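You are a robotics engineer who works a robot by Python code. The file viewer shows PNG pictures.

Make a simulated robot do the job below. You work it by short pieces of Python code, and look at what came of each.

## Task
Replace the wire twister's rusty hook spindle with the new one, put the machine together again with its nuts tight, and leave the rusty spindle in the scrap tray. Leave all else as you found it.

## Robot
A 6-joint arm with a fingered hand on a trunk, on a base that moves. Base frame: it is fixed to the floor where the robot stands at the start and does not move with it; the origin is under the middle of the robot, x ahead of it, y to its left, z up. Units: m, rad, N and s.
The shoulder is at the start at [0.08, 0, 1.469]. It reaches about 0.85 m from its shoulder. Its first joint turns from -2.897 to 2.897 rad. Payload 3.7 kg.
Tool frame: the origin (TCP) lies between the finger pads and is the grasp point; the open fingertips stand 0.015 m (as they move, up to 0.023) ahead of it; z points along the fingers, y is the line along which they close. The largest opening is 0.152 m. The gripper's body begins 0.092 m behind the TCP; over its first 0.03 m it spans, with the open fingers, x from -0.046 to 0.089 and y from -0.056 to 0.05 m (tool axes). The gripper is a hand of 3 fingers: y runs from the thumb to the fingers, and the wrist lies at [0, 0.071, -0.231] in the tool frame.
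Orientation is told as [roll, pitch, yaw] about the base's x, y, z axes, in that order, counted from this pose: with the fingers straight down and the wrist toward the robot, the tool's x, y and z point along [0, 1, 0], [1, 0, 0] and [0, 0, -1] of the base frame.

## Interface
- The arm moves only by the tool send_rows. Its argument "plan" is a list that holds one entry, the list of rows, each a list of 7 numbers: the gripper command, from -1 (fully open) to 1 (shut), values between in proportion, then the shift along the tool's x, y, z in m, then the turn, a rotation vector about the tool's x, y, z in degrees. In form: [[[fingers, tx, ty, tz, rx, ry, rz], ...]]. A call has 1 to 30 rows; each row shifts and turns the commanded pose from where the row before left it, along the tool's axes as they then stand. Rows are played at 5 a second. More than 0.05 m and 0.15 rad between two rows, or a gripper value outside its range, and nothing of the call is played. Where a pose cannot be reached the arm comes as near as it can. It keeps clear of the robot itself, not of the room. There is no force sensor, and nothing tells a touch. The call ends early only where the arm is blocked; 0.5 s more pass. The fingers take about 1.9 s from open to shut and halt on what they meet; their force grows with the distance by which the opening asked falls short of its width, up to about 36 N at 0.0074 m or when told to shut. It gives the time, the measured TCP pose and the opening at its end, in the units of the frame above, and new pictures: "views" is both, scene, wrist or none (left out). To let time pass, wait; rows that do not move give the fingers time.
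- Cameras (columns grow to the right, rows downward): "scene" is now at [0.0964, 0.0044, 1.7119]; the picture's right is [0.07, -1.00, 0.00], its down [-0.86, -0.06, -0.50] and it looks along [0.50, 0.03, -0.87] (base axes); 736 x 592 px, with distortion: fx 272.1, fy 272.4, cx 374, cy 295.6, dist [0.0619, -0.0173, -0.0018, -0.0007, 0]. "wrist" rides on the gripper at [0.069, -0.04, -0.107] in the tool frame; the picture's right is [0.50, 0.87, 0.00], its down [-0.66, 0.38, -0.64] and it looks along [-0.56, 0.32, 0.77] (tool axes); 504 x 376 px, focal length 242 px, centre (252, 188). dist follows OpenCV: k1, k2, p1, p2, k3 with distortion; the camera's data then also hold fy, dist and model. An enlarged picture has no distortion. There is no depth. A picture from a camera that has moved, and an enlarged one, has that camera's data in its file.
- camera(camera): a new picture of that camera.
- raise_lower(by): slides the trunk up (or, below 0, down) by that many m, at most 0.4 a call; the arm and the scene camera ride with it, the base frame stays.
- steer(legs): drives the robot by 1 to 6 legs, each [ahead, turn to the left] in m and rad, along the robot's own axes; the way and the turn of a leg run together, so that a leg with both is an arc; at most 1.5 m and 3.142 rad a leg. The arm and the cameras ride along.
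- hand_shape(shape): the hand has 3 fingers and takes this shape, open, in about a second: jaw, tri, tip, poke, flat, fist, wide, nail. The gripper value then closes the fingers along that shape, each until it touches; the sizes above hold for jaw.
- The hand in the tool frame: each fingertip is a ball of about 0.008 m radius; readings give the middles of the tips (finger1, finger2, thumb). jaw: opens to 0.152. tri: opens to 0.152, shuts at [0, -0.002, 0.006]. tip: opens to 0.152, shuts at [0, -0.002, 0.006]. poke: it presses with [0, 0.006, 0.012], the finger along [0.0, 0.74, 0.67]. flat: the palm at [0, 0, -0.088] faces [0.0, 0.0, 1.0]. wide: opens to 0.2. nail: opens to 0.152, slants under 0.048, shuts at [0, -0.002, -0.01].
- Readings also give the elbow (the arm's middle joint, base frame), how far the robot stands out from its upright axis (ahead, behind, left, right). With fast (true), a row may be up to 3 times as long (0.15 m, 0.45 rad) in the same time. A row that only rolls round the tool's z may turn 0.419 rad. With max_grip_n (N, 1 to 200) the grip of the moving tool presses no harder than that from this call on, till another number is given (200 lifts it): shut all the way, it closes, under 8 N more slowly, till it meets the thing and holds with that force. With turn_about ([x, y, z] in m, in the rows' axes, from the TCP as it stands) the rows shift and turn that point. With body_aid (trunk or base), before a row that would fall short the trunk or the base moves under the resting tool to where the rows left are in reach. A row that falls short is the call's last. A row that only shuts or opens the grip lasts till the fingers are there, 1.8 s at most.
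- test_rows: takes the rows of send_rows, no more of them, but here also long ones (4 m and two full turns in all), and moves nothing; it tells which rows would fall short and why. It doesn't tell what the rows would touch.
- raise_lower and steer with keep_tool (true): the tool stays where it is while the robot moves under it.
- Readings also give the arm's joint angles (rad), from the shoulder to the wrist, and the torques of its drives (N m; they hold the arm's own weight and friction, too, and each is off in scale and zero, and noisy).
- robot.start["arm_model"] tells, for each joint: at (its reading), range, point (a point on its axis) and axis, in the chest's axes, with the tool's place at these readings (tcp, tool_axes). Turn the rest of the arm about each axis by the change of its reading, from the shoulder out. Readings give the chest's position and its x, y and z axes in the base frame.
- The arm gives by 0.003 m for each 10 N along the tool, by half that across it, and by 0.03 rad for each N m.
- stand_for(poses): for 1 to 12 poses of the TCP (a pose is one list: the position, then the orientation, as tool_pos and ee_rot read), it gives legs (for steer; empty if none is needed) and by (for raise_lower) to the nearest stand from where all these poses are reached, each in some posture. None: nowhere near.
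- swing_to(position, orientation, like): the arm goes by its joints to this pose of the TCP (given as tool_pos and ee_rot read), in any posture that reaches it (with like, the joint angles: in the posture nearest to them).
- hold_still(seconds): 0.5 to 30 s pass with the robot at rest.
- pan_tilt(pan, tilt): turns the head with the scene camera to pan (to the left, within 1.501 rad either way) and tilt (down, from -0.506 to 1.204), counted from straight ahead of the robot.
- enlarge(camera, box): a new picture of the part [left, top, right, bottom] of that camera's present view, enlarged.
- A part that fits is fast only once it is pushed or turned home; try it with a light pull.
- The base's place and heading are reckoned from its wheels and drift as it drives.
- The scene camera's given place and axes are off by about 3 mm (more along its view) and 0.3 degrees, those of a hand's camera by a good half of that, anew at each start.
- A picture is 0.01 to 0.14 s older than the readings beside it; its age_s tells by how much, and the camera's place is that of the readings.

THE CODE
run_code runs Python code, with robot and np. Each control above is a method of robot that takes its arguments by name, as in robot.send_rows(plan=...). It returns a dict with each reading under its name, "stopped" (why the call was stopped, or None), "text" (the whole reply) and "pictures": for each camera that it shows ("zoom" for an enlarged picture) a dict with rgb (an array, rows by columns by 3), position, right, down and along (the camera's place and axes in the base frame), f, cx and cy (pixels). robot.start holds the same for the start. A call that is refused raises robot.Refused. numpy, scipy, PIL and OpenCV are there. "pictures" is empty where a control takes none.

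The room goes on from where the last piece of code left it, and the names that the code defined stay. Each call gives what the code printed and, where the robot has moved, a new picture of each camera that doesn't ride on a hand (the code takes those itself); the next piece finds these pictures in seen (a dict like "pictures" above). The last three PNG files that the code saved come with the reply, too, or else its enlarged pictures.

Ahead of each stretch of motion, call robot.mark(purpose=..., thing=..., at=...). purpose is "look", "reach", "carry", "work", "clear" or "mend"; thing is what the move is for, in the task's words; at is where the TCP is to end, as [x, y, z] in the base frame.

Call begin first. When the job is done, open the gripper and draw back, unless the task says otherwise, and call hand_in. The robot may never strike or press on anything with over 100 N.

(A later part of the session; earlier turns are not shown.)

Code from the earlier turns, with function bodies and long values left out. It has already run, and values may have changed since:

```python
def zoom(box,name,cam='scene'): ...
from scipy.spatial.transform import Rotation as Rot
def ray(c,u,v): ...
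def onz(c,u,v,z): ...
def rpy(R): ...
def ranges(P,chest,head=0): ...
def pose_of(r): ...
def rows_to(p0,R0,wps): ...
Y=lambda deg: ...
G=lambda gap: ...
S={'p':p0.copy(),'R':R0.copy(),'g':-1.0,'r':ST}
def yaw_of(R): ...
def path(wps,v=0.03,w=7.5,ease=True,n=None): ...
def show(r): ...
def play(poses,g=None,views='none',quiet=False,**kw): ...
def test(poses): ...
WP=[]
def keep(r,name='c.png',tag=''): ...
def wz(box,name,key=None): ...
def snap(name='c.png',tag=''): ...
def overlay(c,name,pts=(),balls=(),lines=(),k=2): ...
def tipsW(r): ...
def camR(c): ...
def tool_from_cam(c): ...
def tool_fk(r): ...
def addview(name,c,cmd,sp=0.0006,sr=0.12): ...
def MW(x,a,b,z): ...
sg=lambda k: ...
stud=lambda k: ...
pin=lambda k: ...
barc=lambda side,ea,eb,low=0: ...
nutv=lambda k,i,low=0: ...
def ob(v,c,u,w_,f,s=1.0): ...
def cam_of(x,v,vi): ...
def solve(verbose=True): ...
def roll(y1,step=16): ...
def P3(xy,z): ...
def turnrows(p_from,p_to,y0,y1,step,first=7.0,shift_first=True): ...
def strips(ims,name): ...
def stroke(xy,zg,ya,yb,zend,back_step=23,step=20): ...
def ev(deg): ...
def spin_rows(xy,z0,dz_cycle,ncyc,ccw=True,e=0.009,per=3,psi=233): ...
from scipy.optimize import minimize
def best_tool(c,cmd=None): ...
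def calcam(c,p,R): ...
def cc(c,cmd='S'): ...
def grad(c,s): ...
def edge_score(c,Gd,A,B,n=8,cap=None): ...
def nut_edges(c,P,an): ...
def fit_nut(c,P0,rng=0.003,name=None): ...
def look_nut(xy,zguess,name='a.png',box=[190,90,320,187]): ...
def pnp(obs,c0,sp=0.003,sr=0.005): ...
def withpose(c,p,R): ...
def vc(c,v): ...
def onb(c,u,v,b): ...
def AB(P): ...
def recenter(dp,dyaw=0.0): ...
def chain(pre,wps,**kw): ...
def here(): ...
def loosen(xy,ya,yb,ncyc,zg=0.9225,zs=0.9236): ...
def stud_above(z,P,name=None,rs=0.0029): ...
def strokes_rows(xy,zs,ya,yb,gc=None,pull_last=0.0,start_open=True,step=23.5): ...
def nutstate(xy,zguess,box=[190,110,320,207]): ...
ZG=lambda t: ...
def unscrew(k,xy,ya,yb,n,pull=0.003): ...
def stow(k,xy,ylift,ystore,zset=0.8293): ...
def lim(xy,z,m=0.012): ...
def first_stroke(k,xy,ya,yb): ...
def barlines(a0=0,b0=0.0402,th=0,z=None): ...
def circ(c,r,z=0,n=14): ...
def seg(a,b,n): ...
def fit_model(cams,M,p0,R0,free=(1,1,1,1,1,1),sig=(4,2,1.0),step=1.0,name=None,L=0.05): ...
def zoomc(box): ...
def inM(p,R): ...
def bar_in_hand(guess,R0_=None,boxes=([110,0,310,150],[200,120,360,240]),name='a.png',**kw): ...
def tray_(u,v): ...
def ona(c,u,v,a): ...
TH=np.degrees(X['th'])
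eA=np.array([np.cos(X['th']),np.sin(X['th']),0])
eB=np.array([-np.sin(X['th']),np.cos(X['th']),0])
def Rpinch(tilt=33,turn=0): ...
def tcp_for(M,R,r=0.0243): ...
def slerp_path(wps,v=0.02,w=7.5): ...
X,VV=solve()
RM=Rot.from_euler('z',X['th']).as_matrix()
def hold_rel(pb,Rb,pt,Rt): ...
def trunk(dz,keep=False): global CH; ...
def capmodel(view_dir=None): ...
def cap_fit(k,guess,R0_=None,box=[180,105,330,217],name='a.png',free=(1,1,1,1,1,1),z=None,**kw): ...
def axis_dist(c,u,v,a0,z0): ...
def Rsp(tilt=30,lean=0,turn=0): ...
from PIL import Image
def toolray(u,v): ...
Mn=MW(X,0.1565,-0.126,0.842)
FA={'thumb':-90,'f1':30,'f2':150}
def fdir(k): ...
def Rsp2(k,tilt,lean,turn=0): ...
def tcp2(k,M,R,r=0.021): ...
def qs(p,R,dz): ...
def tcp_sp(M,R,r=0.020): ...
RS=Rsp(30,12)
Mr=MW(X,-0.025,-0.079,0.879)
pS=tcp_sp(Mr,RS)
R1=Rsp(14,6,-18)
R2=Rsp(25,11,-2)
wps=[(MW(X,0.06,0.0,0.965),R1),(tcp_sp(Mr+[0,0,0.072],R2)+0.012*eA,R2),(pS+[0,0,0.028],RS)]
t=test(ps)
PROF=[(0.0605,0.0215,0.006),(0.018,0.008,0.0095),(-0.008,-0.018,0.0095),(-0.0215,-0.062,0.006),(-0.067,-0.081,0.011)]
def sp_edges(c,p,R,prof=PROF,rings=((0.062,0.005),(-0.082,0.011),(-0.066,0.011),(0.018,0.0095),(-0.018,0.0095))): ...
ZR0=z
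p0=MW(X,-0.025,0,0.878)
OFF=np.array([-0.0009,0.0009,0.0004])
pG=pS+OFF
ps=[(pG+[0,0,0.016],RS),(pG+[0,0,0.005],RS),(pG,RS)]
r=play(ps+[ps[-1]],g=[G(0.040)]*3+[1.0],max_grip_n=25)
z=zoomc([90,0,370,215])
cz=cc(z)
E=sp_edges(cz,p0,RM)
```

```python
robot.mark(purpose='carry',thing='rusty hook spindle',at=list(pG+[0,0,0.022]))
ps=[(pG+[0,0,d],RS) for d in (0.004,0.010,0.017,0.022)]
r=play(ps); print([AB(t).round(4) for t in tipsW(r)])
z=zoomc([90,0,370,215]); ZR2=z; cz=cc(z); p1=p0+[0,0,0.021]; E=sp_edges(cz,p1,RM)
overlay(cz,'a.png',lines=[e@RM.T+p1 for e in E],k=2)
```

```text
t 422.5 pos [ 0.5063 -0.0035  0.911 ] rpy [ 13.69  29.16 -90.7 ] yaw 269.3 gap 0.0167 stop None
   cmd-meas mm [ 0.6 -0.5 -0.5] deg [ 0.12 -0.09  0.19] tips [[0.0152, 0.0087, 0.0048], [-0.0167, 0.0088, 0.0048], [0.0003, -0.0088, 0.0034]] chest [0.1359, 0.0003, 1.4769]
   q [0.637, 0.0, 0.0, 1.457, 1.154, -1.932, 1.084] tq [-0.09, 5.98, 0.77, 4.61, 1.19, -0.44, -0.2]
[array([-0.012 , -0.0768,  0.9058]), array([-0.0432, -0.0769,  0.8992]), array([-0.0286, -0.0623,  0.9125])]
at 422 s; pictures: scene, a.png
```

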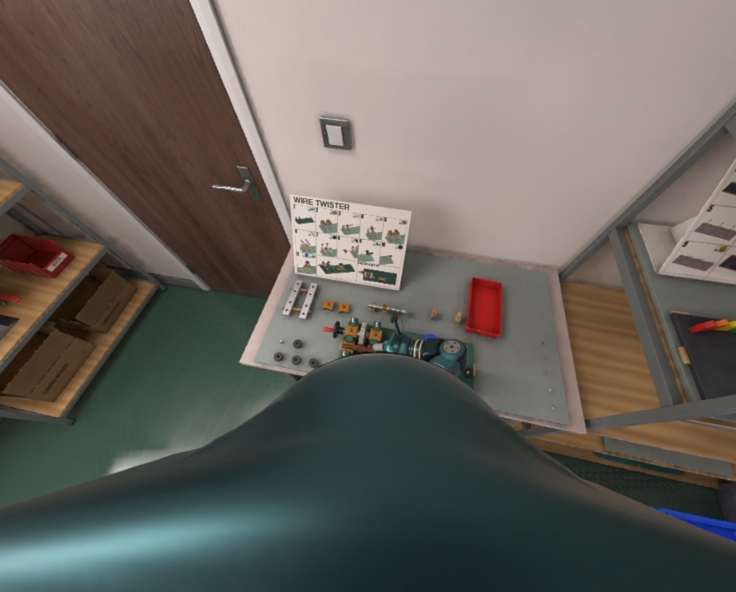

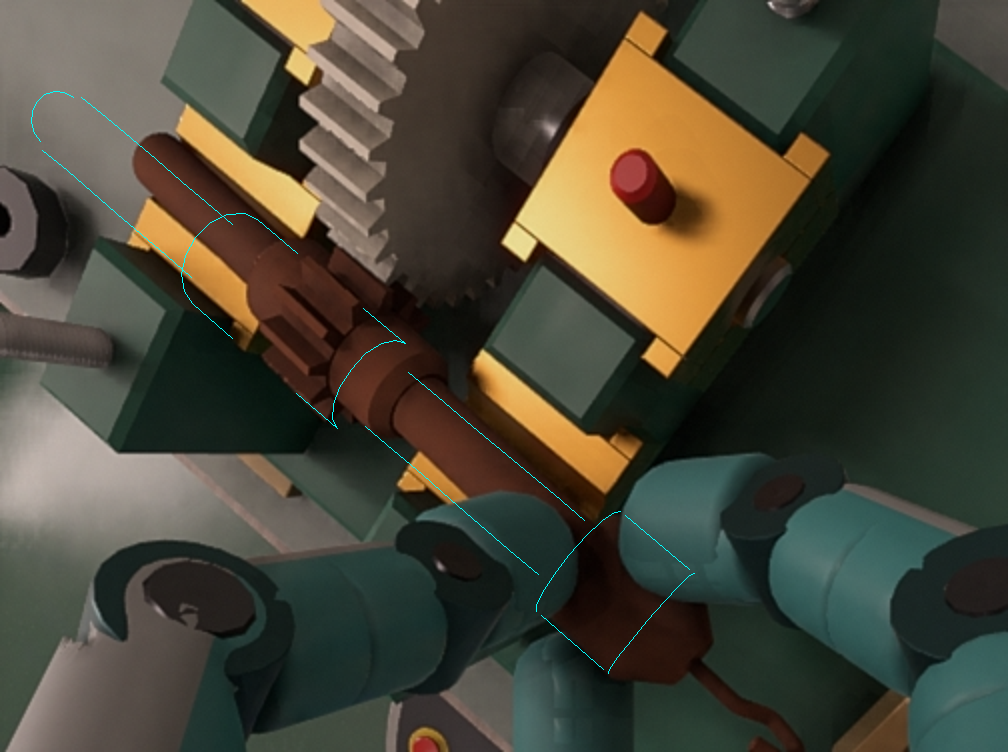

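```python
def sp_fit(z,p,R,name='a.png',free=(1,1,1,1,0,1),prof=PROF,sig=(4,2,1.0),**kw):
    pt,Rt=best_tool(z,here()); c=calcam(z,pt,Rt)
    for it in range(2):
        E=sp_edges(c,p,R,prof,**kw); p,R,sc=fit_model([c],E,p,R,free=free,name=None,L=0.08,sig=sig if it==0 else (2,1.0))
    overlay(c,name,lines=[e@R.T+p for e in sp_edges(c,p,R,prof,**kw)],k=2)
    ax=RM.T@R[:,1]
    print('pinion',AB(p).round(4),'chuck',AB(p-0.074*R[:,1]).round(4),'left end',AB(p+0.062*R[:,1]).round(4),'droop deg',round(-np.degrees(np.arcsin(ax[2])),2),'yaw',round(np.degrees(np.arctan2(-ax[0],ax[1])),2),'score',round(sc,3))
    for t_ in S['r']['fingertips']:
        v=R.T@(pt+Rt@np.array(t_)-p); print('   tip b %.1f radial %.1f angle %.0f'%(v[1]*1000,np.hypot(v[0],v[2])*1000,np.degrees(np.arctan2(v[2],v[0]))))
    return p,R,pt,Rt
PV=[(0.0605,0.0215,0.006),(0.018,0.008,0.0095),(-0.008,-0.018,0.0095),(-0.0215,-0.042,0.006)]
RV=((0.062,0.005),(-0.090,0.006),(0.018,0.0095),(-0.018,0.0095))
Rg=Rot.from_rotvec(-eA*np.radians(9)).as_matrix()@RM
o=sp_fit(ZR2,p0+[0,0,0.0095],Rg,prof=PV,rings=RV)
z=zoomc([90,0,370,215]); print(np.abs(z['rgb'].astype(int)-ZR2['rgb']).mean())
```

```text
pinion [-0.0219  0.      0.8946] chuck [-0.0187 -0.0711  0.9146] left end [-0.0245  0.0597  0.8778] droop deg 15.72 yaw 2.52 score 0.228
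   tip b -77.3 radial 12.5 angle -57
   tip b -74.2 radial 29.3 angle -147
   tip b -64.4 radial 9.0 angle 179
3.18612799729821
at 422 s; pictures: a.png
```

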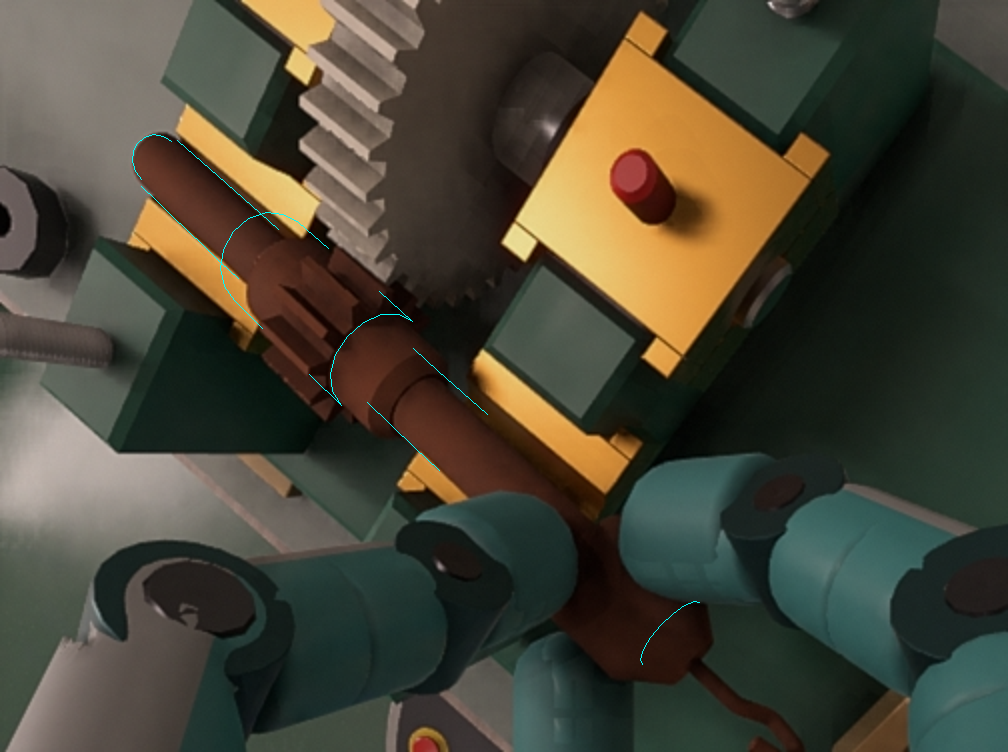

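```python
def sp_edges(c,p,R,prof=PROF,rings=()):
    o=R.T@(np.array(c['position'])-p); d=np.hypot(o[0],o[2]); ph=np.arctan2(o[2],o[0]); E=[]
    for pr in prof:
        b0,b1,r=pr[:3]; r1=pr[3] if len(pr)>3 else r
        for s in (1,-1):
            k=(r1-r)/(b1-b0); t=ph+s*np.arccos(np.clip((r+k*(o[1]-b0))/d,-1,1))
            E+=seg([r*np.cos(t),b0,r*np.sin(t)],[r1*np.cos(t),b1,r1*np.sin(t)],max(1,int(abs(b1-b0)/0.004)))
    for b,r in rings:
        ts=ph+np.linspace(-1,1,9)*np.arccos(r/d); V=np.c_[r*np.cos(ts),np.full(9,b),r*np.sin(ts)]; E+=list(zip(V[:-1],V[1:]))
    return np.array(E)
PV=[(0.0605,0.0215,0.006),(0.018,0.008,0.0095),(-0.008,-0.018,0.0095),(-0.0215,-0.042,0.006),(-0.082,-0.090,0.011,0.006),(-0.091,-0.098,0.001)]
RV=((0.062,0.0052),(-0.090,0.006),(0.018,0.0095),(-0.018,0.0095),(-0.0207,0.0062))
def sp_search(z,M0,R0,droops,dbs=(-0.002,0,0.002),dzs=(-0.002,0,0.002),das=(-0.002,0,0.002),yaws=(-1,0,1),prof=PV,rings=RV,name='a.png',top=3):
    pt,Rt=best_tool(z,here()); c=calcam(z,pt,Rt); Gd=grad(c,2.0); G1=grad(c,1.0); cand=[]
    def pose(y):
        R=R0@Rot.from_euler('zx',[y[4]/1.4,-y[3]/1.4],degrees=True).as_matrix(); return M0+R0@(y[:3]/1000)+0.076*R[:,1],R
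    def sc(y,Gd):
        p,R=pose(y); E=sp_edges(c,p,R,prof,rings); return edge_score(c,Gd,E[:,0]@R.T+p,E[:,1]@R.T+p,n=3)
    for dr in droops:
        for db in dbs:
            for dz in dzs:
                for da in das:
                    for yw in yaws:
                        y=np.array([da*1000,db*1000,dz*1000,dr*1.4,yw*1.4]); cand.append((sc(y,Gd),y))
    cand.sort(key=lambda t:-t[0]); res=[]
    for s0,y in cand[:top]:
        for Gk in (Gd,G1):
            s=minimize(lambda y:-sc(y,Gk)+1e-4*np.sum(y[:3]**2),y,method='Nelder-Mead',options=dict(initial_simplex=y+np.r_[np.zeros((1,5)),np.eye(5)*0.8],xatol=0.02,fatol=1e-6)); y=s.x
        res.append((s.fun,y)); print('  ',round(-s.fun,3),y.round(1))
    res.sort(key=lambda t:t[0]); p,R=pose(res[0][1])
    overlay(c,name,lines=[e@R.T+p for e in sp_edges(c,p,R,prof,rings)],k=2)
    ax=RM.T@R[:,1]
    print('pinion',AB(p).round(4),'chuck(-76)',AB(p-0.076*R[:,1]).round(4),'left end',AB(p+0.062*R[:,1]).round(4),'droop deg',round(-np.degrees(np.arcsin(ax[2])),2),'yaw',round(np.degrees(np.arctan2(-ax[0],ax[1])),2))
    for t_ in S['r']['fingertips']:
        v=R.T@(pt+Rt@np.array(t_)-p); print('   tip b %.1f radial %.1f angle %.0f'%(v[1]*1000,np.hypot(v[0],v[2])*1000,np.degrees(np.arctan2(v[2],v[0]))))
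    return p,R,pt,Rt
o=sp_search(ZR2,MW(X,-0.0265,-0.076,0.8995),RM,(7,8,9,10,11))
```

```text
0.269 [ 1.7 -2.3 -0.5 11.5 -0.6]
   0.269 [ 1.7 -2.3 -0.5 11.5 -0.6]
   0.269 [ 1.7 -2.3 -0.5 11.5 -0.6]
pinion [-0.0242 -0.0031  0.8881] chuck(-76) [-0.0248 -0.0783  0.899 ] left end [-0.0237  0.0583  0.8793] droop deg 8.24 yaw -0.45
   tip b -75.3 radial 14.8 angle 26
   tip b -74.7 radial 18.0 angle 180
   tip b -62.1 radial 15.6 angle 103
at 422 s; pictures: a.png
```

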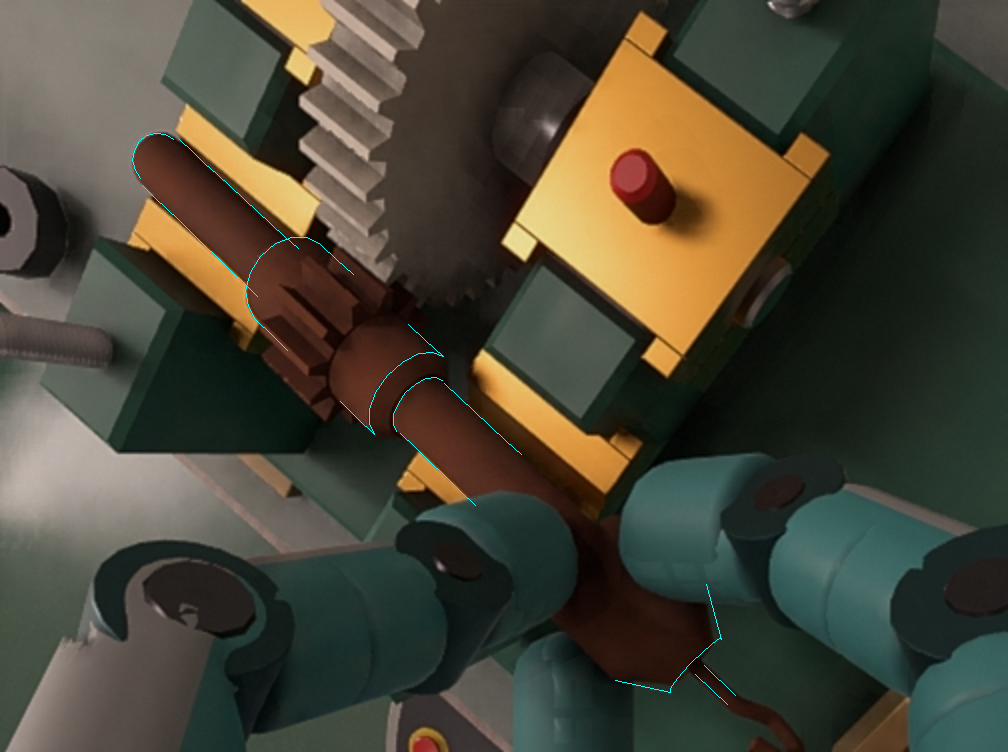

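```python
robot.mark(purpose='carry',thing='rusty hook spindle',at=list(pG+[0,0,0.034]))
ps=[(pG+[0,0,d],RS) for d in (0.022,0.025,0.030,0.034)]
r=play(ps,max_grip_n=200); print([AB(t).round(4) for t in tipsW(r)])
z=zoomc([90,0,370,215]); ZR3=z
o=sp_search(z,MW(X,-0.025,-0.078,0.9105),RM,(7,8,9,10,11,12,13,14),yaws=(-0.5,),das=(-0.001,0.001))
```

```text
t 423.8 pos [ 0.5067 -0.003   0.9218] rpy [ 13.58  29.22 -90.58] yaw 269.42 gap 0.0153 stop None
   cmd-meas mm [ 0.2 -1.   0.7] deg [ 0.06 -0.18  0.01] tips [[0.0154, 0.0084, 0.0053], [-0.0151, 0.0086, 0.0055], [0.0005, -0.002, 0.0006]] chest [0.1358, 0.0003, 1.4769]
   q [0.637, -0.009, 0.0, 1.511, 1.169, -1.951, 1.129] tq [-0.13, 5.82, 0.83, 4.76, 1.27, -0.37, -0.21]
[array([-0.0114, -0.0757,  0.9164]), array([-0.0412, -0.0758,  0.9098]), array([-0.0279, -0.0691,  0.9224])]
   0.27 [ 1.  -1.6 -0.8 17.5 -0.4]
   0.27 [ 1.  -1.6 -0.8 17.5 -0.4]
   0.27 [ 1.  -1.6 -0.8 17.5 -0.4]
pinion [-0.0236 -0.0054  0.8932] chuck(-76) [-0.024  -0.0796  0.9097] left end [-0.0233  0.0552  0.8798] droop deg 12.48 yaw -0.3
   tip b -74.1 radial 14.7 angle 30
   tip b -72.9 radial 17.2 angle 177
   tip b -69.0 radial 15.2 angle 105
at 424 s; pictures: scene, a.png
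```

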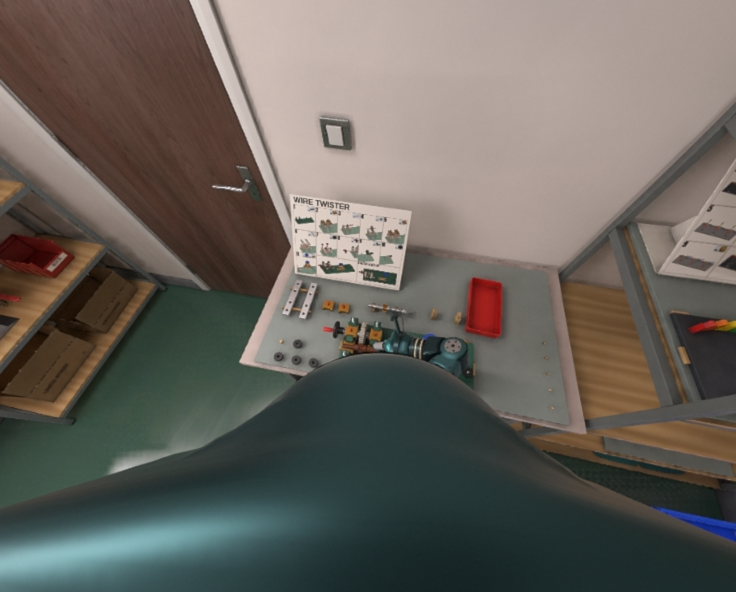

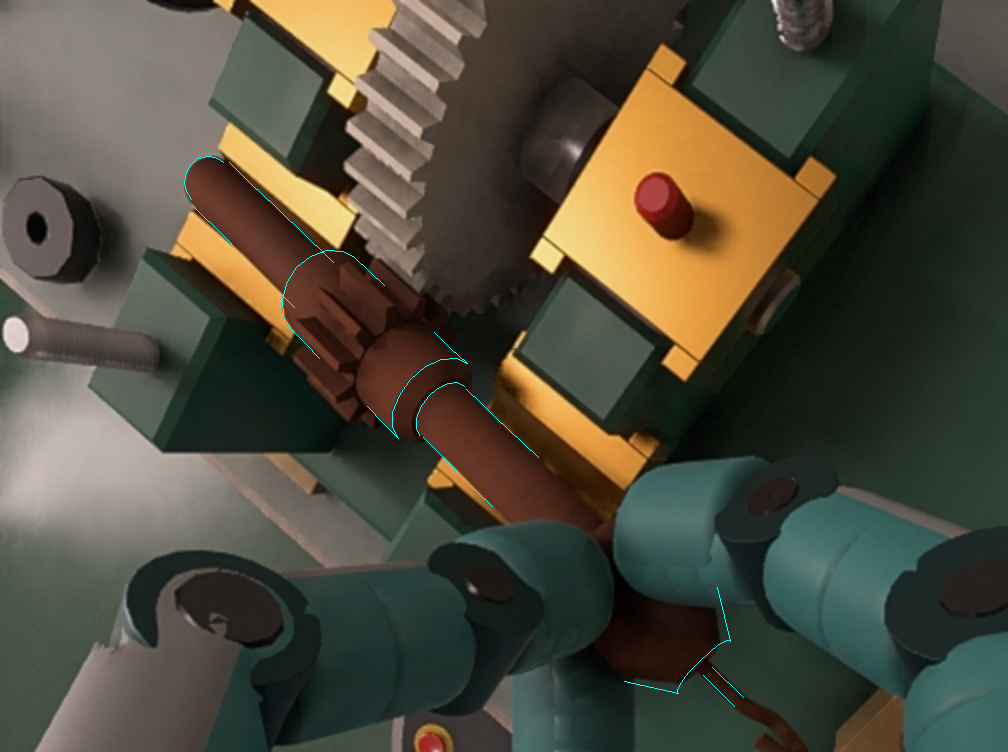

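```python
cz0=calcam(ZR0,*best_tool(ZR0,(pS+[0,0,0.028],RS)))
for nm,uv,zz in (('mid post',[(541,225),(648,311),(587,390),(484,313)],0.892),('near post L',[(68,197),(152,272),(90,425),(8,355)],0.892),('near post R',[(480,552),(383,688)],0.892),('bearing',[(468,330),(461,343),(613,468),(641,433),(627,400),(561,546),(531,580),(510,560)],0.8777)):
    print(nm,[AB(onz(cz0,u/2,v/2,zz))[:2].round(4).tolist() for u,v in uv])
# finger chain from this picture and the earlier ones
def joints_from(c,pts,angd,off=0.0095):
    pt,Rt=c['tool']; e=np.array([np.cos(np.radians(angd)),np.sin(np.radians(angd)),0]); n=np.array([-e[1],e[0],0]); out=[]
    for (u,v) in pts:
        o,d=ray(c,u/2,v/2); o=Rt.T@(o-pt); d=Rt.T@d; s=np.sign(o@n); t=(s*off-o@n)/(d@n); P=o+t*d; out.append((round(float(P@e),4),round(float(P[2]),4)))
    return out
print('open 0.040 thumb',joints_from(WP[20],[(362,287),(197,322),(130,665)],-90),'f1',joints_from(WP[20],[(657,263),(778,327),(840,665)],30))
print('closed thumb',joints_from(WP[21],[(418,311),(280,340),(165,665)],-90),'f1',joints_from(WP[21],[(625,277),(744,333),(820,665)],30))
def Rj(lean,tilt=0,spin=0,turn=0,psi=240):
    return Rot.from_euler('z',turn,degrees=True).as_matrix()@Rot.from_rotvec(-eB*np.radians(lean)).as_matrix()@Rot.from_rotvec(eA*np.radians(tilt)).as_matrix()@Y(psi+spin+TH)
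for lean in (10,30,40,50,55):
    R=Rj(lean); o=[]
    for M,dz in ((Mr,0),(Mr+[0,0,0.07],0),(Mr,-0.104),(Mr+[0,0,0.07],-0.104),(Mn,-0.104),(Mn,-0.05),(Mn,0)):
        o.append(qs(M-R@[0,0,0.005],R,dz))
    print(lean,o)
print(S['r']['text'][-900:])
```

```text
mid post [[0.0081, -0.029], [0.0082, -0.0511], [-0.0071, -0.0504], [-0.0081, -0.0287]]
near post L [[-0.0408, 0.0519], [-0.0411, 0.0295], [-0.0741, 0.0278], [-0.0748, 0.0508]]
near post R [[-0.0404, -0.0512], [-0.074, -0.051]]
bearing [[-0.0149, -0.0216], [-0.0176, -0.0218], [-0.0173, -0.0583], [-0.0093, -0.0586], [-0.0065, -0.0531], [-0.0347, -0.0591], [-0.0437, -0.0584], [-0.0434, -0.0529]]
open 0.040 thumb [(0.0407, -0.0151), (0.0606, -0.0433), (0.0457, -0.0888)] f1 [(0.0442, -0.0077), (0.0558, -0.0413), (0.0421, -0.0882)]
closed thumb [(0.0271, -0.016), (0.0482, -0.0416), (0.0419, -0.0897)] f1 [(0.037, -0.0097), (0.0513, -0.0416), (0.0409, -0.0893)]
10 [[-0.23, 1.81, 0.73, -1.22, 1.74], [-0.23, 2.07, 0.68, -1.42, 1.92], [-0.2, 2.19, 0.67, -1.53, 2.0], [-0.11, 2.39, 0.69, -1.76, 2.19], [0.32, 1.4, 0.71, -1.36, 1.81], [0.34, 1.17, 0.75, -1.2, 1.66], [0.4, 0.87, 0.84, -1.03, 1.47]]
30 [[-0.4, 1.78, 1.06, -0.94, 1.2], [-0.45, 2.08, 0.92, -1.08, 1.45], [-0.45, 2.21, 0.87, -1.16, 1.56], [-0.4, 2.45, 0.8, -1.35, 1.79], [0.11, 1.56, 0.91, -1.1, 1.48], [0.13, 1.32, 1.01, -0.98, 1.27], [0.2, 1.03, 1.16, -0.87, 1.02]]
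40 [[-0.45, 1.69, 1.33, -0.89, 0.8], [-0.52, 2.0, 1.16, -0.97, 1.1], [-0.54, 2.14, 1.08, -1.02, 1.23], [-0.53, 2.4, 0.96, -1.16, 1.49], [0.03, 1.55, 1.09, -0.98, 1.21], [0.07, 1.29, 1.24, -0.89, 0.96], [0.15, 0.97, 1.44, -0.84, 0.66]]
50 [[-0.46, 1.54, 1.6, -0.95, 0.4], [-0.56, 1.89, 1.43, -0.97, 0.69], [-0.59, 2.03, 1.35, -0.99, 0.83], [-0.62, 2.31, 1.21, -1.06, 1.11], [-0.02, 1.48, 1.35, -0.9, 0.86], [0.04, 1.19, 1.53, -0.87, 0.57], [0.16, 0.79, 1.76, -0.89, 0.22]]
55 [[-0.45, 1.45, 1.71, -1.02, 0.21], [-0.56, 1.81, 1.56, -1.01, 0.5], [-0.6, 1.97, 1.49, -1.01, 0.64], [-0.64, 2.25, 1.34, -1.05, 0.92], [-0.04, 1.42, 1.49, -0.89, 0.67], [0.04, 1.1, 1.68, -0.9, 0.36], [0.2, 0.63, 1.91, -0.97, -0.02]]
time: 423.8
tool_pos: [0.5067, -0.003, 0.9218]
ee_rot: [0.237, 0.51, -1.581]
finger_gap: 0.0153
shape: jaw
fingertips: [[0.0154, 0.0084, 0.0053], [-0.0151, 0.0086, 0.0055], [0.0005, -0.002, 0.0006]]
joint angles: [0.637, -0.009, 0.0, 1.511, 1.169, -1.951, 1.129]
joint torques: [-0.13, 5.82, 0.83, 4.76, 1.27, -0.37, -0.21]
elbow: [0.2419, -0.0186, 1.1374]
joints allow a turn about the tool's z of: [1.745, 0.0]
trunk travel left (down, up): [-0.838, 0.002]
robot x, y, heading: [0.1312, 0.0001, -0.002]
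stands out: [0.433, 0.268, 0.304, 0.304]
chest position: [0.1358, 0.0003, 1.4769]
chest axes: [[1.0, -0.0002, -0.0001], [0.0002, 1.0, 0.0001], [0.0001, -0.0001, 1.0]]
head pan, tilt: [0.066, 1.049]
at 424 s; pictures: none, as the robot has not moved
```

```python
def sd_box(P,c,h,rr=0.0):
    q=np.abs(P-np.array(c))-(np.array(h)-rr); return np.linalg.norm(np.maximum(q,0),axis=1)+np.minimum(q.max(1),0)-rr
def sd_cyl(P,c,ax,r,h):
    d=P-np.array(c); t=np.abs(d[:,ax])-h; q=np.linalg.norm(np.delete(d,ax,1),axis=1)-r
    return np.hypot(np.maximum(q,0),np.maximum(t,0))+np.minimum(np.maximum(q,t),0)
def sd_sp(P,c):
    c=np.array(c); d=P-c; rad=np.hypot(d[:,0],d[:,2])
    o=[sd_cyl(P,c+[0,-0.0015,0],1,0.006,0.0635),sd_cyl(P,c,1,0.0095,0.019),sd_cyl(P,c,1,0.014,0.007),sd_cyl(P,c+[0,-0.101,0],1,0.0015,0.011),sd_cyl(P,c+[0,-0.108,0],1,0.005,0.005),sd_cyl(P,c+[0,-0.0735,0],1,0.011,0.0085)]
    o+=[sd_cyl(P,c+[0,-0.082,0],1,0.011-0.005*k/8,k/1000) for k in range(1,9)]
    return np.min(o,0)
OB={}
for s,n in ((-1,'R'),(1,'L')):
    b=s*0.0402
    OB['midpost'+n]=lambda P,b=b:sd_box(P,[0,b,0.862],[0.0094,0.012,0.030],0.002)
    OB['nearpost'+n]=lambda P,b=b:sd_box(P,[-0.0583,b,0.862],[0.0177,0.012,0.030],0.002)
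    OB['farpost'+n]=lambda P,b=b:sd_box(P,[0.0583,b,0.862],[0.0177,0.012,0.030],0.002)
    OB['bearing'+n]=lambda P,b=b:sd_box(P,[-0.025,b,0.8697],[0.019,0.0182,0.008])
    OB['farcap'+n]=lambda P,b=b:np.minimum(sd_box(P,[0.025,b,0.878],[0.019,0.0182,0.016]),sd_cyl(P,[0.025,b,0.9],2,0.0035,0.0077))
    OB['studN'+n]=lambda P,b=b:sd_cyl(P,[-0.0583,b,0.9],2,0.004,0.0229)
    OB['studF'+n]=lambda P,b=b:sd_cyl(P,[0.0583,b,0.9],2,0.004,0.0229)
OB['gear']=lambda P:sd_cyl(P,[0.025,0,0.878],1,0.037,0.007)
OB['plate']=lambda P:sd_box(P,[0,-0.14,0.822],[0.085,0.215,0.010])
OB['mat']=lambda P:P[:,2]-0.812
OB['guide']=lambda P:sd_box(P,[-0.025,-0.175,0.851],[0.02,0.05,0.02])
OB['spool']=lambda P:sd_cyl(P,[0.035,-0.22,0.858],2,0.028,0.027)
def hand_pts(p,R,r):
    out={}
    rs=dict(zip(('f1','f2','thumb'),r if np.iterable(r) else (r,r,r)))
    for k in FA:
        e=fdir(k); r_=rs[k]
        J=[(r_,0.006,0.008),(r_+0.013,-0.0125,0.0092),(0.0495+0.55*(r_-0.016),-0.042,0.011),(0.042,-0.089,0.012)]
        L=np.concatenate([np.linspace(J[i],J[i+1],10) for i in range(3)])
        W=p+(np.outer(L[:,0],e)+np.outer(L[:,1],[0,0,1]))@R.T
        out[k]=(np.array([AB(w) for w in W]),L[:,2])
    W=p+np.array([[0,0,-0.125],[0,0.015,-0.17],[0,0.05,-0.215],[0.069,-0.04,-0.12]])@R.T
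    out['body']=(np.array([AB(w) for w in W]),np.array([0.055,0.05,0.05,0.028]))
    return out
def clear(p,R,r,sp=None,obs=OB,n=4):
    H=hand_pts(p,R,r); res=[]
    ob=dict(obs)
    if sp is not None: ob['spindle']=lambda P:sd_sp(P,sp)
    for k,(P,rad) in H.items():
        for o,f in ob.items():
            d=f(P)-rad; res.append((round(float(d.min())*1000,1),k,int(d.argmin()),o))
    res.sort(); return res[:n]
def tcp_j(A,R,yoff=-0.003): return np.array(A)-R@(fdir('f2')*(-yoff)+[0,0,0.006])
A0=MW(X,-0.025,-0.0765,0.878); SP0=[-0.025,-0.0012,0.878]
for lean in (35,40,45,50,55):
    for tilt in (0,8):
        R=Rj(lean,tilt); p=tcp_j(A0,R)
        print(lean,tilt,'open',clear(p,R,0.025,SP0,n=5)); print('        shut',clear(p,R,(0.0185,0.02,0.0185),None,n=3))
```

```text
35 0 open [(-3.7, 'thumb', 2, 'midpostR'), (1.2, 'thumb', 0, 'bearingR'), (1.5, 'thumb', 0, 'spindle'), (3.0, 'f2', 0, 'spindle'), (3.8, 'f1', 0, 'spindle')]
        shut [(-0.4, 'thumb', 0, 'bearingR'), (1.1, 'thumb', 3, 'midpostR'), (9.8, 'f2', 3, 'bearingR')]
35 8 open [(-1.8, 'thumb', 0, 'midpostR'), (1.8, 'thumb', 0, 'spindle'), (3.0, 'f2', 0, 'spindle'), (3.7, 'thumb', 0, 'bearingR'), (3.9, 'f1', 0, 'spindle')]
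        shut [(1.4, 'thumb', 0, 'bearingR'), (3.1, 'thumb', 2, 'midpostR'), (10.1, 'f2', 0, 'bearingR')]
40 0 open [(-2.8, 'thumb', 1, 'midpostR'), (1.5, 'thumb', 0, 'spindle'), (2.3, 'thumb', 0, 'bearingR'), (3.0, 'f2', 0, 'spindle'), (3.8, 'f1', 0, 'spindle')]
        shut [(0.4, 'thumb', 0, 'bearingR'), (2.1, 'thumb', 3, 'midpostR'), (9.8, 'f2', 3, 'bearingR')]
40 8 open [(-0.9, 'thumb', 0, 'midpostR'), (1.8, 'thumb', 0, 'spindle'), (3.0, 'f2', 0, 'spindle'), (3.9, 'f1', 0, 'spindle'), (4.6, 'thumb', 0, 'bearingR')]
        shut [(2.1, 'thumb', 0, 'bearingR'), (4.0, 'thumb', 1, 'midpostR'), (10.1, 'f2', 0, 'bearingR')]
45 0 open [(-1.9, 'thumb', 0, 'midpostR'), (1.5, 'thumb', 0, 'spindle'), (3.0, 'f2', 0, 'spindle'), (3.3, 'thumb', 0, 'bearingR'), (3.8, 'f1', 0, 'spindle')]
        shut [(1.2, 'thumb', 0, 'bearingR'), (3.1, 'thumb', 2, 'midpostR'), (6.8, 'thumb', 21, 'studNR')]
45 8 open [(0.1, 'thumb', 0, 'midpostR'), (1.8, 'thumb', 0, 'spindle'), (3.0, 'f2', 0, 'spindle'), (3.9, 'f1', 0, 'spindle'), (5.4, 'thumb', 0, 'bearingR')]
        shut [(2.8, 'thumb', 0, 'bearingR'), (4.8, 'thumb', 0, 'midpostR'), (5.7, 'thumb', 18, 'studNR')]
50 0 open [(-1.1, 'thumb', 0, 'midpostR'), (1.5, 'thumb', 0, 'spindle'), (3.0, 'f2', 0, 'spindle'), (3.8, 'f1', 0, 'spindle'), (4.2, 'thumb', 0, 'bearingR')]
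        shut [(1.9, 'thumb', 0, 'bearingR'), (2.6, 'thumb', 21, 'studNR'), (4.0, 'thumb', 1, 'midpostR')]
50 8 open [(1.2, 'thumb', 0, 'midpostR'), (1.8, 'thumb', 0, 'spindle'), (2.9, 'thumb', 17, 'studNR'), (3.0, 'f2', 0, 'spindle'), (3.9, 'f1', 0, 'spindle')]
        shut [(1.1, 'thumb', 18, 'studNR'), (3.3, 'thumb', 0, 'bearingR'), (5.5, 'thumb', 0, 'midpostR')]
55 0 open [(-0.1, 'thumb', 0, 'midpostR'), (1.4, 'thumb', 21, 'studNR'), (1.5, 'thumb', 0, 'spindle'), (3.0, 'f2', 0, 'spindle'), (3.8, 'f1', 0, 'spindle')]
        shut [(-1.3, 'thumb', 21, 'studNR'), (2.5, 'thumb', 0, 'bearingR'), (4.8, 'thumb', 0, 'midpostR')]
55 8 open [(-1.7, 'thumb', 17, 'studNR'), (1.8, 'thumb', 0, 'spindle'), (2.4, 'thumb', 0, 'midpostR'), (3.0, 'f2', 0, 'spindle'), (3.9, 'f1', 0, 'spindle')]
        shut [(-3.4, 'thumb', 18, 'studNR'), (3.8, 'thumb', 0, 'bearingR'), (6.2, 'thumb', 0, 'midpostR')]
at 424 s; pictures: none, as the robot has not moved
```

```python
pD=pG+0.0026*eB+0.0008*eA+[0,0,0.0012]
robot.mark(purpose='mend',thing='rusty hook spindle',at=list(pD))
ps=[(pG+0.001*eB+[0,0,0.028],RS),(pD+[0,0,0.017],RS),(pD+[0,0,0.009],RS),(pD+[0,0,0.003],RS),(pD,RS)]
r=play(ps); print([AB(t).round(4) for t in tipsW(r)])
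z=zoomc([90,0,370,215]); ZR4=z
o=sp_search(z,MW(X,-0.025,-0.077,0.879),RM,(0,1,2,3),yaws=(0,),das=(-0.001,0.001),top=2)
```

```text
t 425.3 pos [ 0.5074 -0.0024  0.8926] rpy [ 14.21  29.28 -90.47] yaw 269.53 gap 0.0025 stop None
   cmd-meas mm [ 0.6  0.9 -2.9] deg [0.   0.37 0.21] tips [[0.0145, 0.0084, 0.0047], [-0.0151, 0.0082, 0.0043], [0.0002, 0.013, -0.0086]] chest [0.1357, 0.0001, 1.4777]
   q [0.634, 0.017, 0.0, 1.363, 1.133, -1.897, 1.005] tq [-0.53, 2.9, 0.87, 3.13, -0.43, 0.11, 0.05]
[array([-0.0117, -0.0754,  0.8876]), array([-0.0407, -0.0753,  0.8817]), array([-0.0277, -0.086 ,  0.8936])]
   0.185 [ 2.1 -0.4 -0.4  1.4  0.6]
   0.191 [ 1.4 -1.3 -3.7  2.4  1. ]
pinion [-0.0246 -0.0024  0.873 ] chuck(-76) [-0.0236 -0.0783  0.8753] left end [-0.0254  0.0596  0.8712] droop deg 1.71 yaw 0.73
   tip b -73.3 radial 16.7 angle 42
   tip b -72.7 radial 17.5 angle 162
   tip b -83.9 radial 17.2 angle 102
at 425 s; pictures: scene, a.png
```

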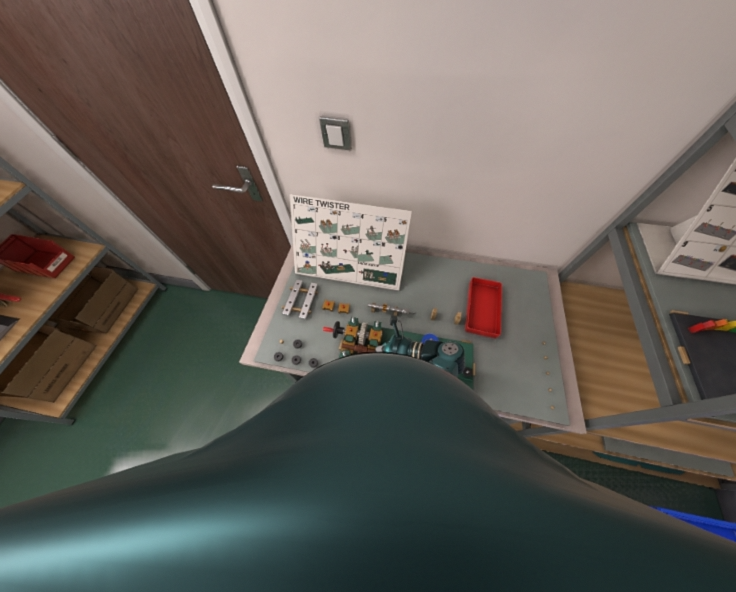

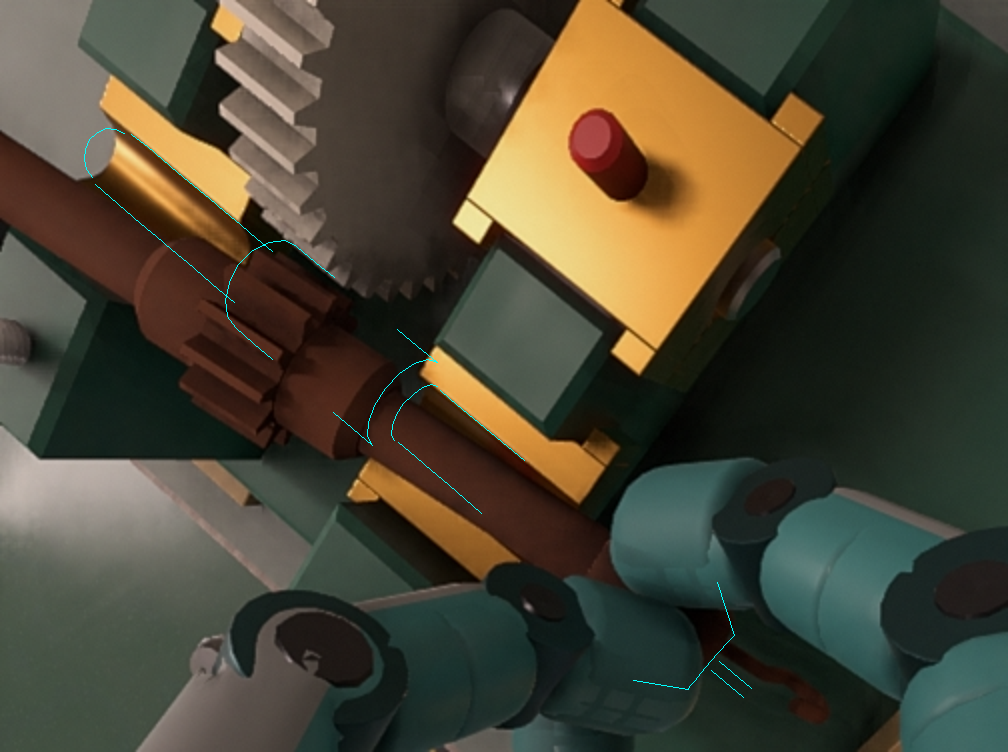

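```python
c=snap('c.png','lever')
z=zoomc([50,0,350,224]); ZR5=z
o=sp_search(z,MW(X,-0.025,-0.075,0.876),RM,(-14,-12,-10,-8,-6,-4),yaws=(0,1.5,3,4.5),das=(-0.002,0,0.002),dbs=(-0.002,0.001),top=3)
print(robot.camera(camera='scene')['text']); zoom([320,310,420,375],'z1.png')
```

```text
pic 22 lever
   0.217 [  3.2   0.6   1.  -13.4   6.5]
   0.248 [  2.4  -2.2  -3.3 -17.9   5.3]
   0.217 [  3.7  -0.1   2.3 -12.8   6.8]
pinion [-0.0276 -0.0033  0.8894] chuck(-76) [-0.0226 -0.0772  0.8727] left end [-0.0317  0.0571  0.9031] droop deg -12.73 yaw 3.87
   tip b -71.7 radial 17.4 angle 48
   tip b -71.0 radial 18.8 angle 158
   tip b -79.7 radial 21.6 angle 103
taken
at 425 s; pictures: c.png, a.png, z1.png
```

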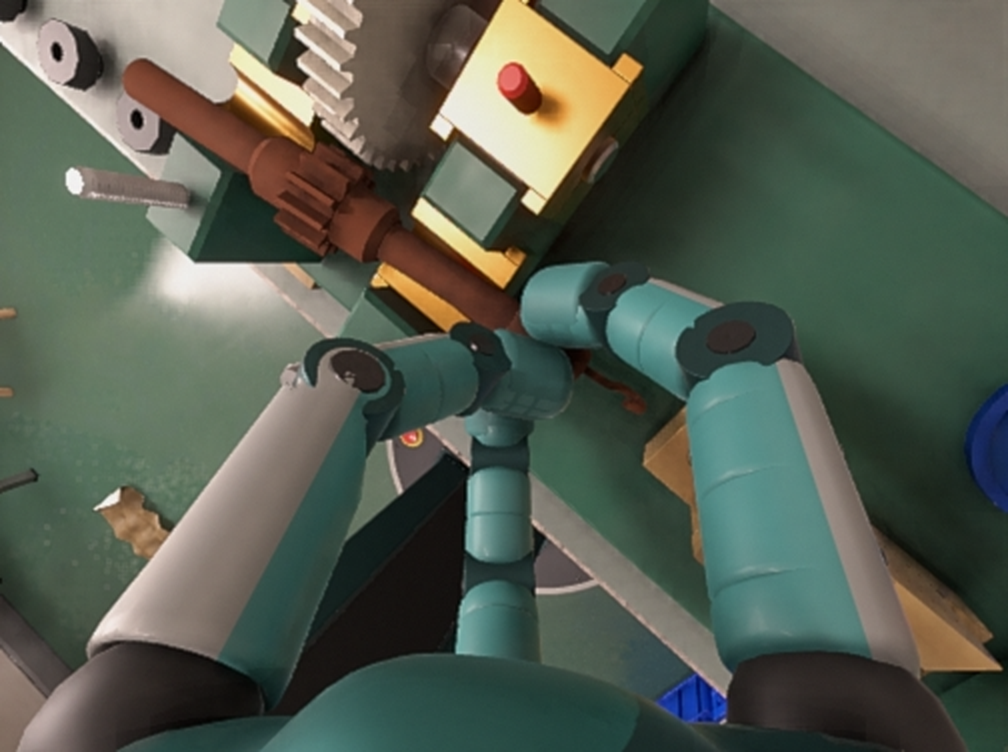

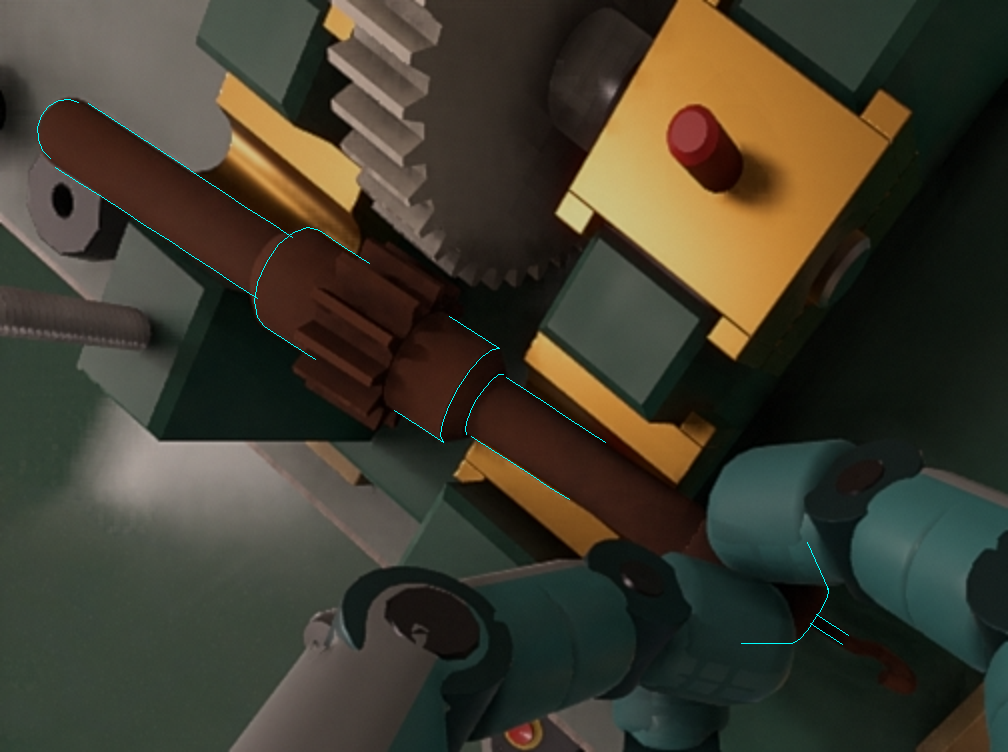

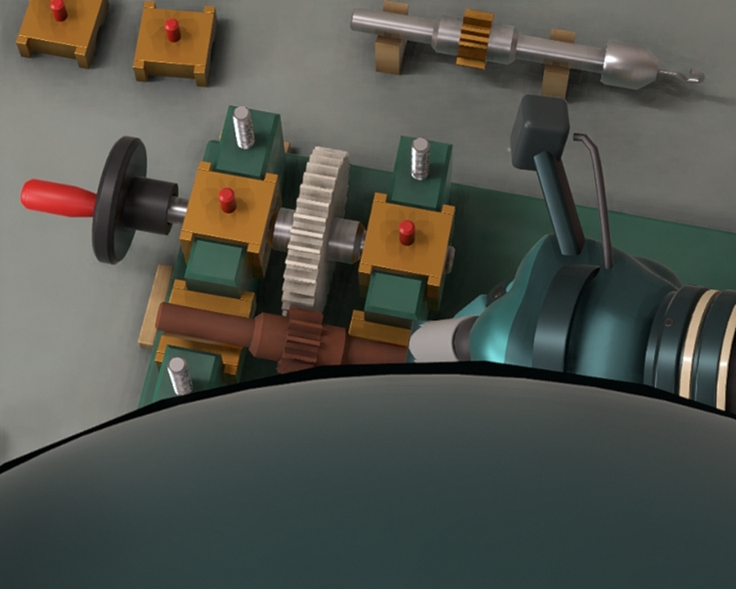

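```python
robot.mark(purpose='mend',thing='rusty hook spindle',at=list(pD+[0,0,0.0075]))
ps=[(pD+[0,0,d]-0.0006*eA,RS) for d in (0.003,0.0055,0.0075)]
r=play(ps,max_grip_n=12); print([AB(t).round(4) for t in tipsW(r)])
z=zoomc([50,0,350,224]); ZR6=z
o=sp_search(z,MW(X,-0.024,-0.077,0.877),RM,(-14,-11,-8,-5,-2,0),yaws=(0,2,4),das=(-0.001,0.001),dbs=(-0.002,0.001),dzs=(-0.003,0,0.003),top=3)
```

```text
t 426.4 pos [ 0.5068 -0.0005  0.8961] rpy [ 13.75  29.11 -90.64] yaw 269.36 gap 0.0102 stop None
   cmd-meas mm [ 0.6 -0.9  1.1] deg [ 0.17 -0.04  0.16] tips [[0.0145, 0.0084, 0.0047], [-0.0138, 0.0073, 0.0052], [-0.0002, 0.0001, -0.001]] chest [0.1366, -0.0011, 1.4755]
   q [0.632, 0.009, 0.0, 1.393, 1.136, -1.904, 1.031] tq [-0.01, 5.57, 0.8, 4.63, 1.16, -0.47, -0.15]
[array([-0.0126, -0.0736,  0.891 ]), array([-0.0403, -0.0723,  0.8853]), array([-0.0289, -0.0692,  0.8969])]
   0.285 [ 0.4  0.3  1.3 -0.2  0.6]
   0.285 [ 0.4  0.3  1.3 -0.2  0.6]
   0.285 [ 0.4  0.3  1.3 -0.2  0.6]
pinion [-0.0242 -0.0007  0.8784] chuck(-76) [-0.0236 -0.0767  0.8783] left end [-0.0246  0.0613  0.8786] droop deg -0.13 yaw 0.42
   tip b -73.5 radial 17.4 angle 49
   tip b -72.0 radial 18.0 angle 156
   tip b -69.0 radial 19.6 angle 104
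at 426 s; pictures: scene, a.png
```

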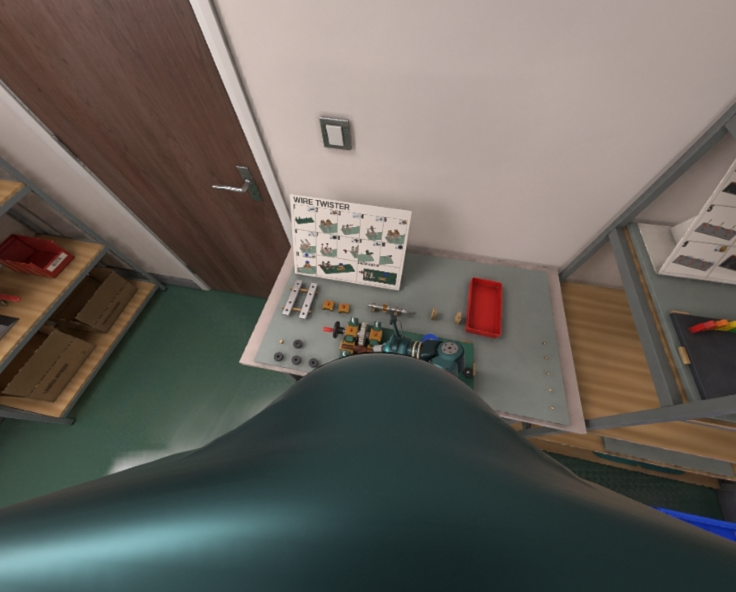

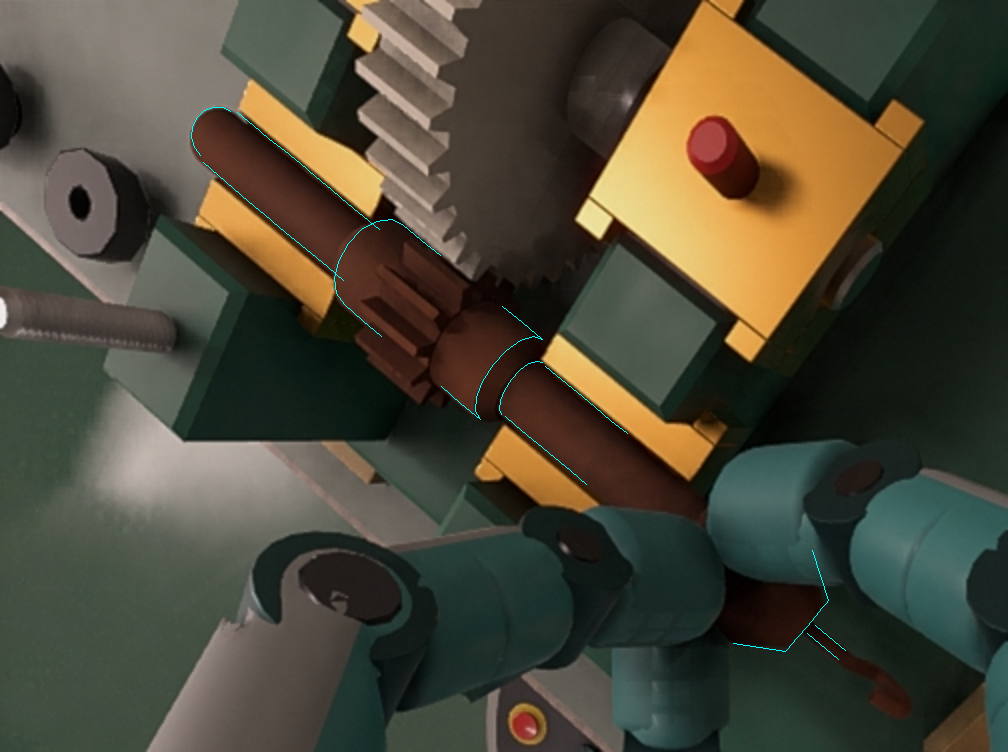

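```python
RJ=Rj(46,4); SP0=[-0.025,-0.0007,0.878]
A0=MW(X,-0.025,-0.0772,0.878); pJ=tcp_j(A0,RJ)
print('grasp',clear(pJ,RJ,0.025,SP0,n=5))
appr=-RJ[:,2]*0.6+np.array([0,0,0.4]); appr/=np.linalg.norm(appr)
for d in (0.004,0.008,0.012,0.018,0.025):
    print(d,'along z',clear(pJ-RJ[:,2]*d,RJ,0.025,SP0,n=3))
pre=[(S['p']+[0,0,0.002],RS),(S['p']+[0,0,0.008],RS)]
Rm=Rot.from_matrix([RS,RJ]).mean().as_matrix()
sv=dict(S); S['p']=pre[-1][0]
ps=pre+slerp_path([(MW(X,-0.034,-0.078,0.912),Rm),(pJ-RJ[:,2]*0.026-0.001*eB+[0,0,0.002],RJ)],v=0.02,w=8); S.update(sv)
for p,R in ps: print(AB(p).round(4),clear(p,R,0.025,SP0,n=2),qs(p,R,0))
t=test(ps+[(pJ,RJ)]); print(t)
```

```text
grasp [(-0.4, 'thumb', 0, 'midpostR'), (1.6, 'thumb', 0, 'spindle'), (3.0, 'f2', 0, 'spindle'), (3.6, 'f1', 1, 'spindle'), (4.5, 'thumb', 0, 'bearingR')]
0.004 along z [(2.4, 'thumb', 0, 'spindle'), (2.6, 'thumb', 0, 'midpostR'), (3.4, 'f2', 0, 'spindle')]
0.008 along z [(3.9, 'thumb', 0, 'spindle'), (4.4, 'f2', 0, 'spindle'), (4.6, 'f1', 0, 'spindle')]
0.012 along z [(4.6, 'thumb', 15, 'studNR'), (5.3, 'thumb', 0, 'spindle'), (6.0, 'f2', 0, 'spindle')]
0.018 along z [(3.6, 'thumb', 13, 'studNR'), (8.5, 'thumb', 0, 'spindle'), (9.4, 'f2', 0, 'spindle')]
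0.025 along z [(2.8, 'thumb', 12, 'studNR'), (11.1, 'thumb', 0, 'nearpostR'), (13.4, 'thumb', 0, 'spindle')]
[-0.0278 -0.0695  0.8992] [(3.2, 'f2', 0, 'spindle'), (6.4, 'f1', 0, 'spindle')] [0.01, 1.4, 1.14, -1.91, 1.03]
[-0.0278 -0.0695  0.9052] [(5.4, 'f2', 0, 'spindle'), (10.2, 'f1', 0, 'spindle')] [0.01, 1.43, 1.15, -1.92, 1.06]
[-0.0298 -0.0723  0.9075] [(7.5, 'f2', 0, 'spindle'), (11.6, 'f1', 0, 'spindle')] [-0.09, 1.54, 1.16, -1.84, 1.04]
[-0.0319 -0.0752  0.9097] [(9.3, 'f2', 0, 'spindle'), (13.9, 'thumb', 7, 'studNR')] [-0.18, 1.63, 1.18, -1.74, 1.0]
[-0.034 -0.078  0.912] [(10.9, 'f2', 0, 'spindle'), (14.8, 'thumb', 7, 'studNR')] [-0.27, 1.7, 1.2, -1.63, 0.94]
[-0.038  -0.0788  0.9094] [(11.4, 'thumb', 8, 'studNR'), (12.0, 'f2', 0, 'spindle')] [-0.35, 1.73, 1.24, -1.5, 0.85]
[-0.0419 -0.0796  0.9069] [(7.9, 'thumb', 9, 'studNR'), (13.4, 'f2', 0, 'spindle')] [-0.43, 1.73, 1.3, -1.36, 0.74]
[-0.0459 -0.0804  0.9043] [(4.3, 'thumb', 11, 'studNR'), (13.5, 'thumb', 0, 'nearpostR')] [-0.5, 1.71, 1.41, -1.18, 0.61]
would fall short: row 8 (row 8: the arm would meet the robot's body; short by 0.004 m and 0.14 rad; no clear posture reaches the last pose from here; it does with the base 0.1 m ahead and 0.0 to the left; it does with the tool turned by [0.14, -0.157, 0.157] rad about the base axes; with body_aid the robot looks for a place from which the rows are in reach)
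fingertips at the last pose, as now bent (base frame): [[0.514, -0.024, 0.886], [0.499, -0.008, 0.869], [0.505, -0.009, 0.885]]
at 426 s; pictures: scene
```

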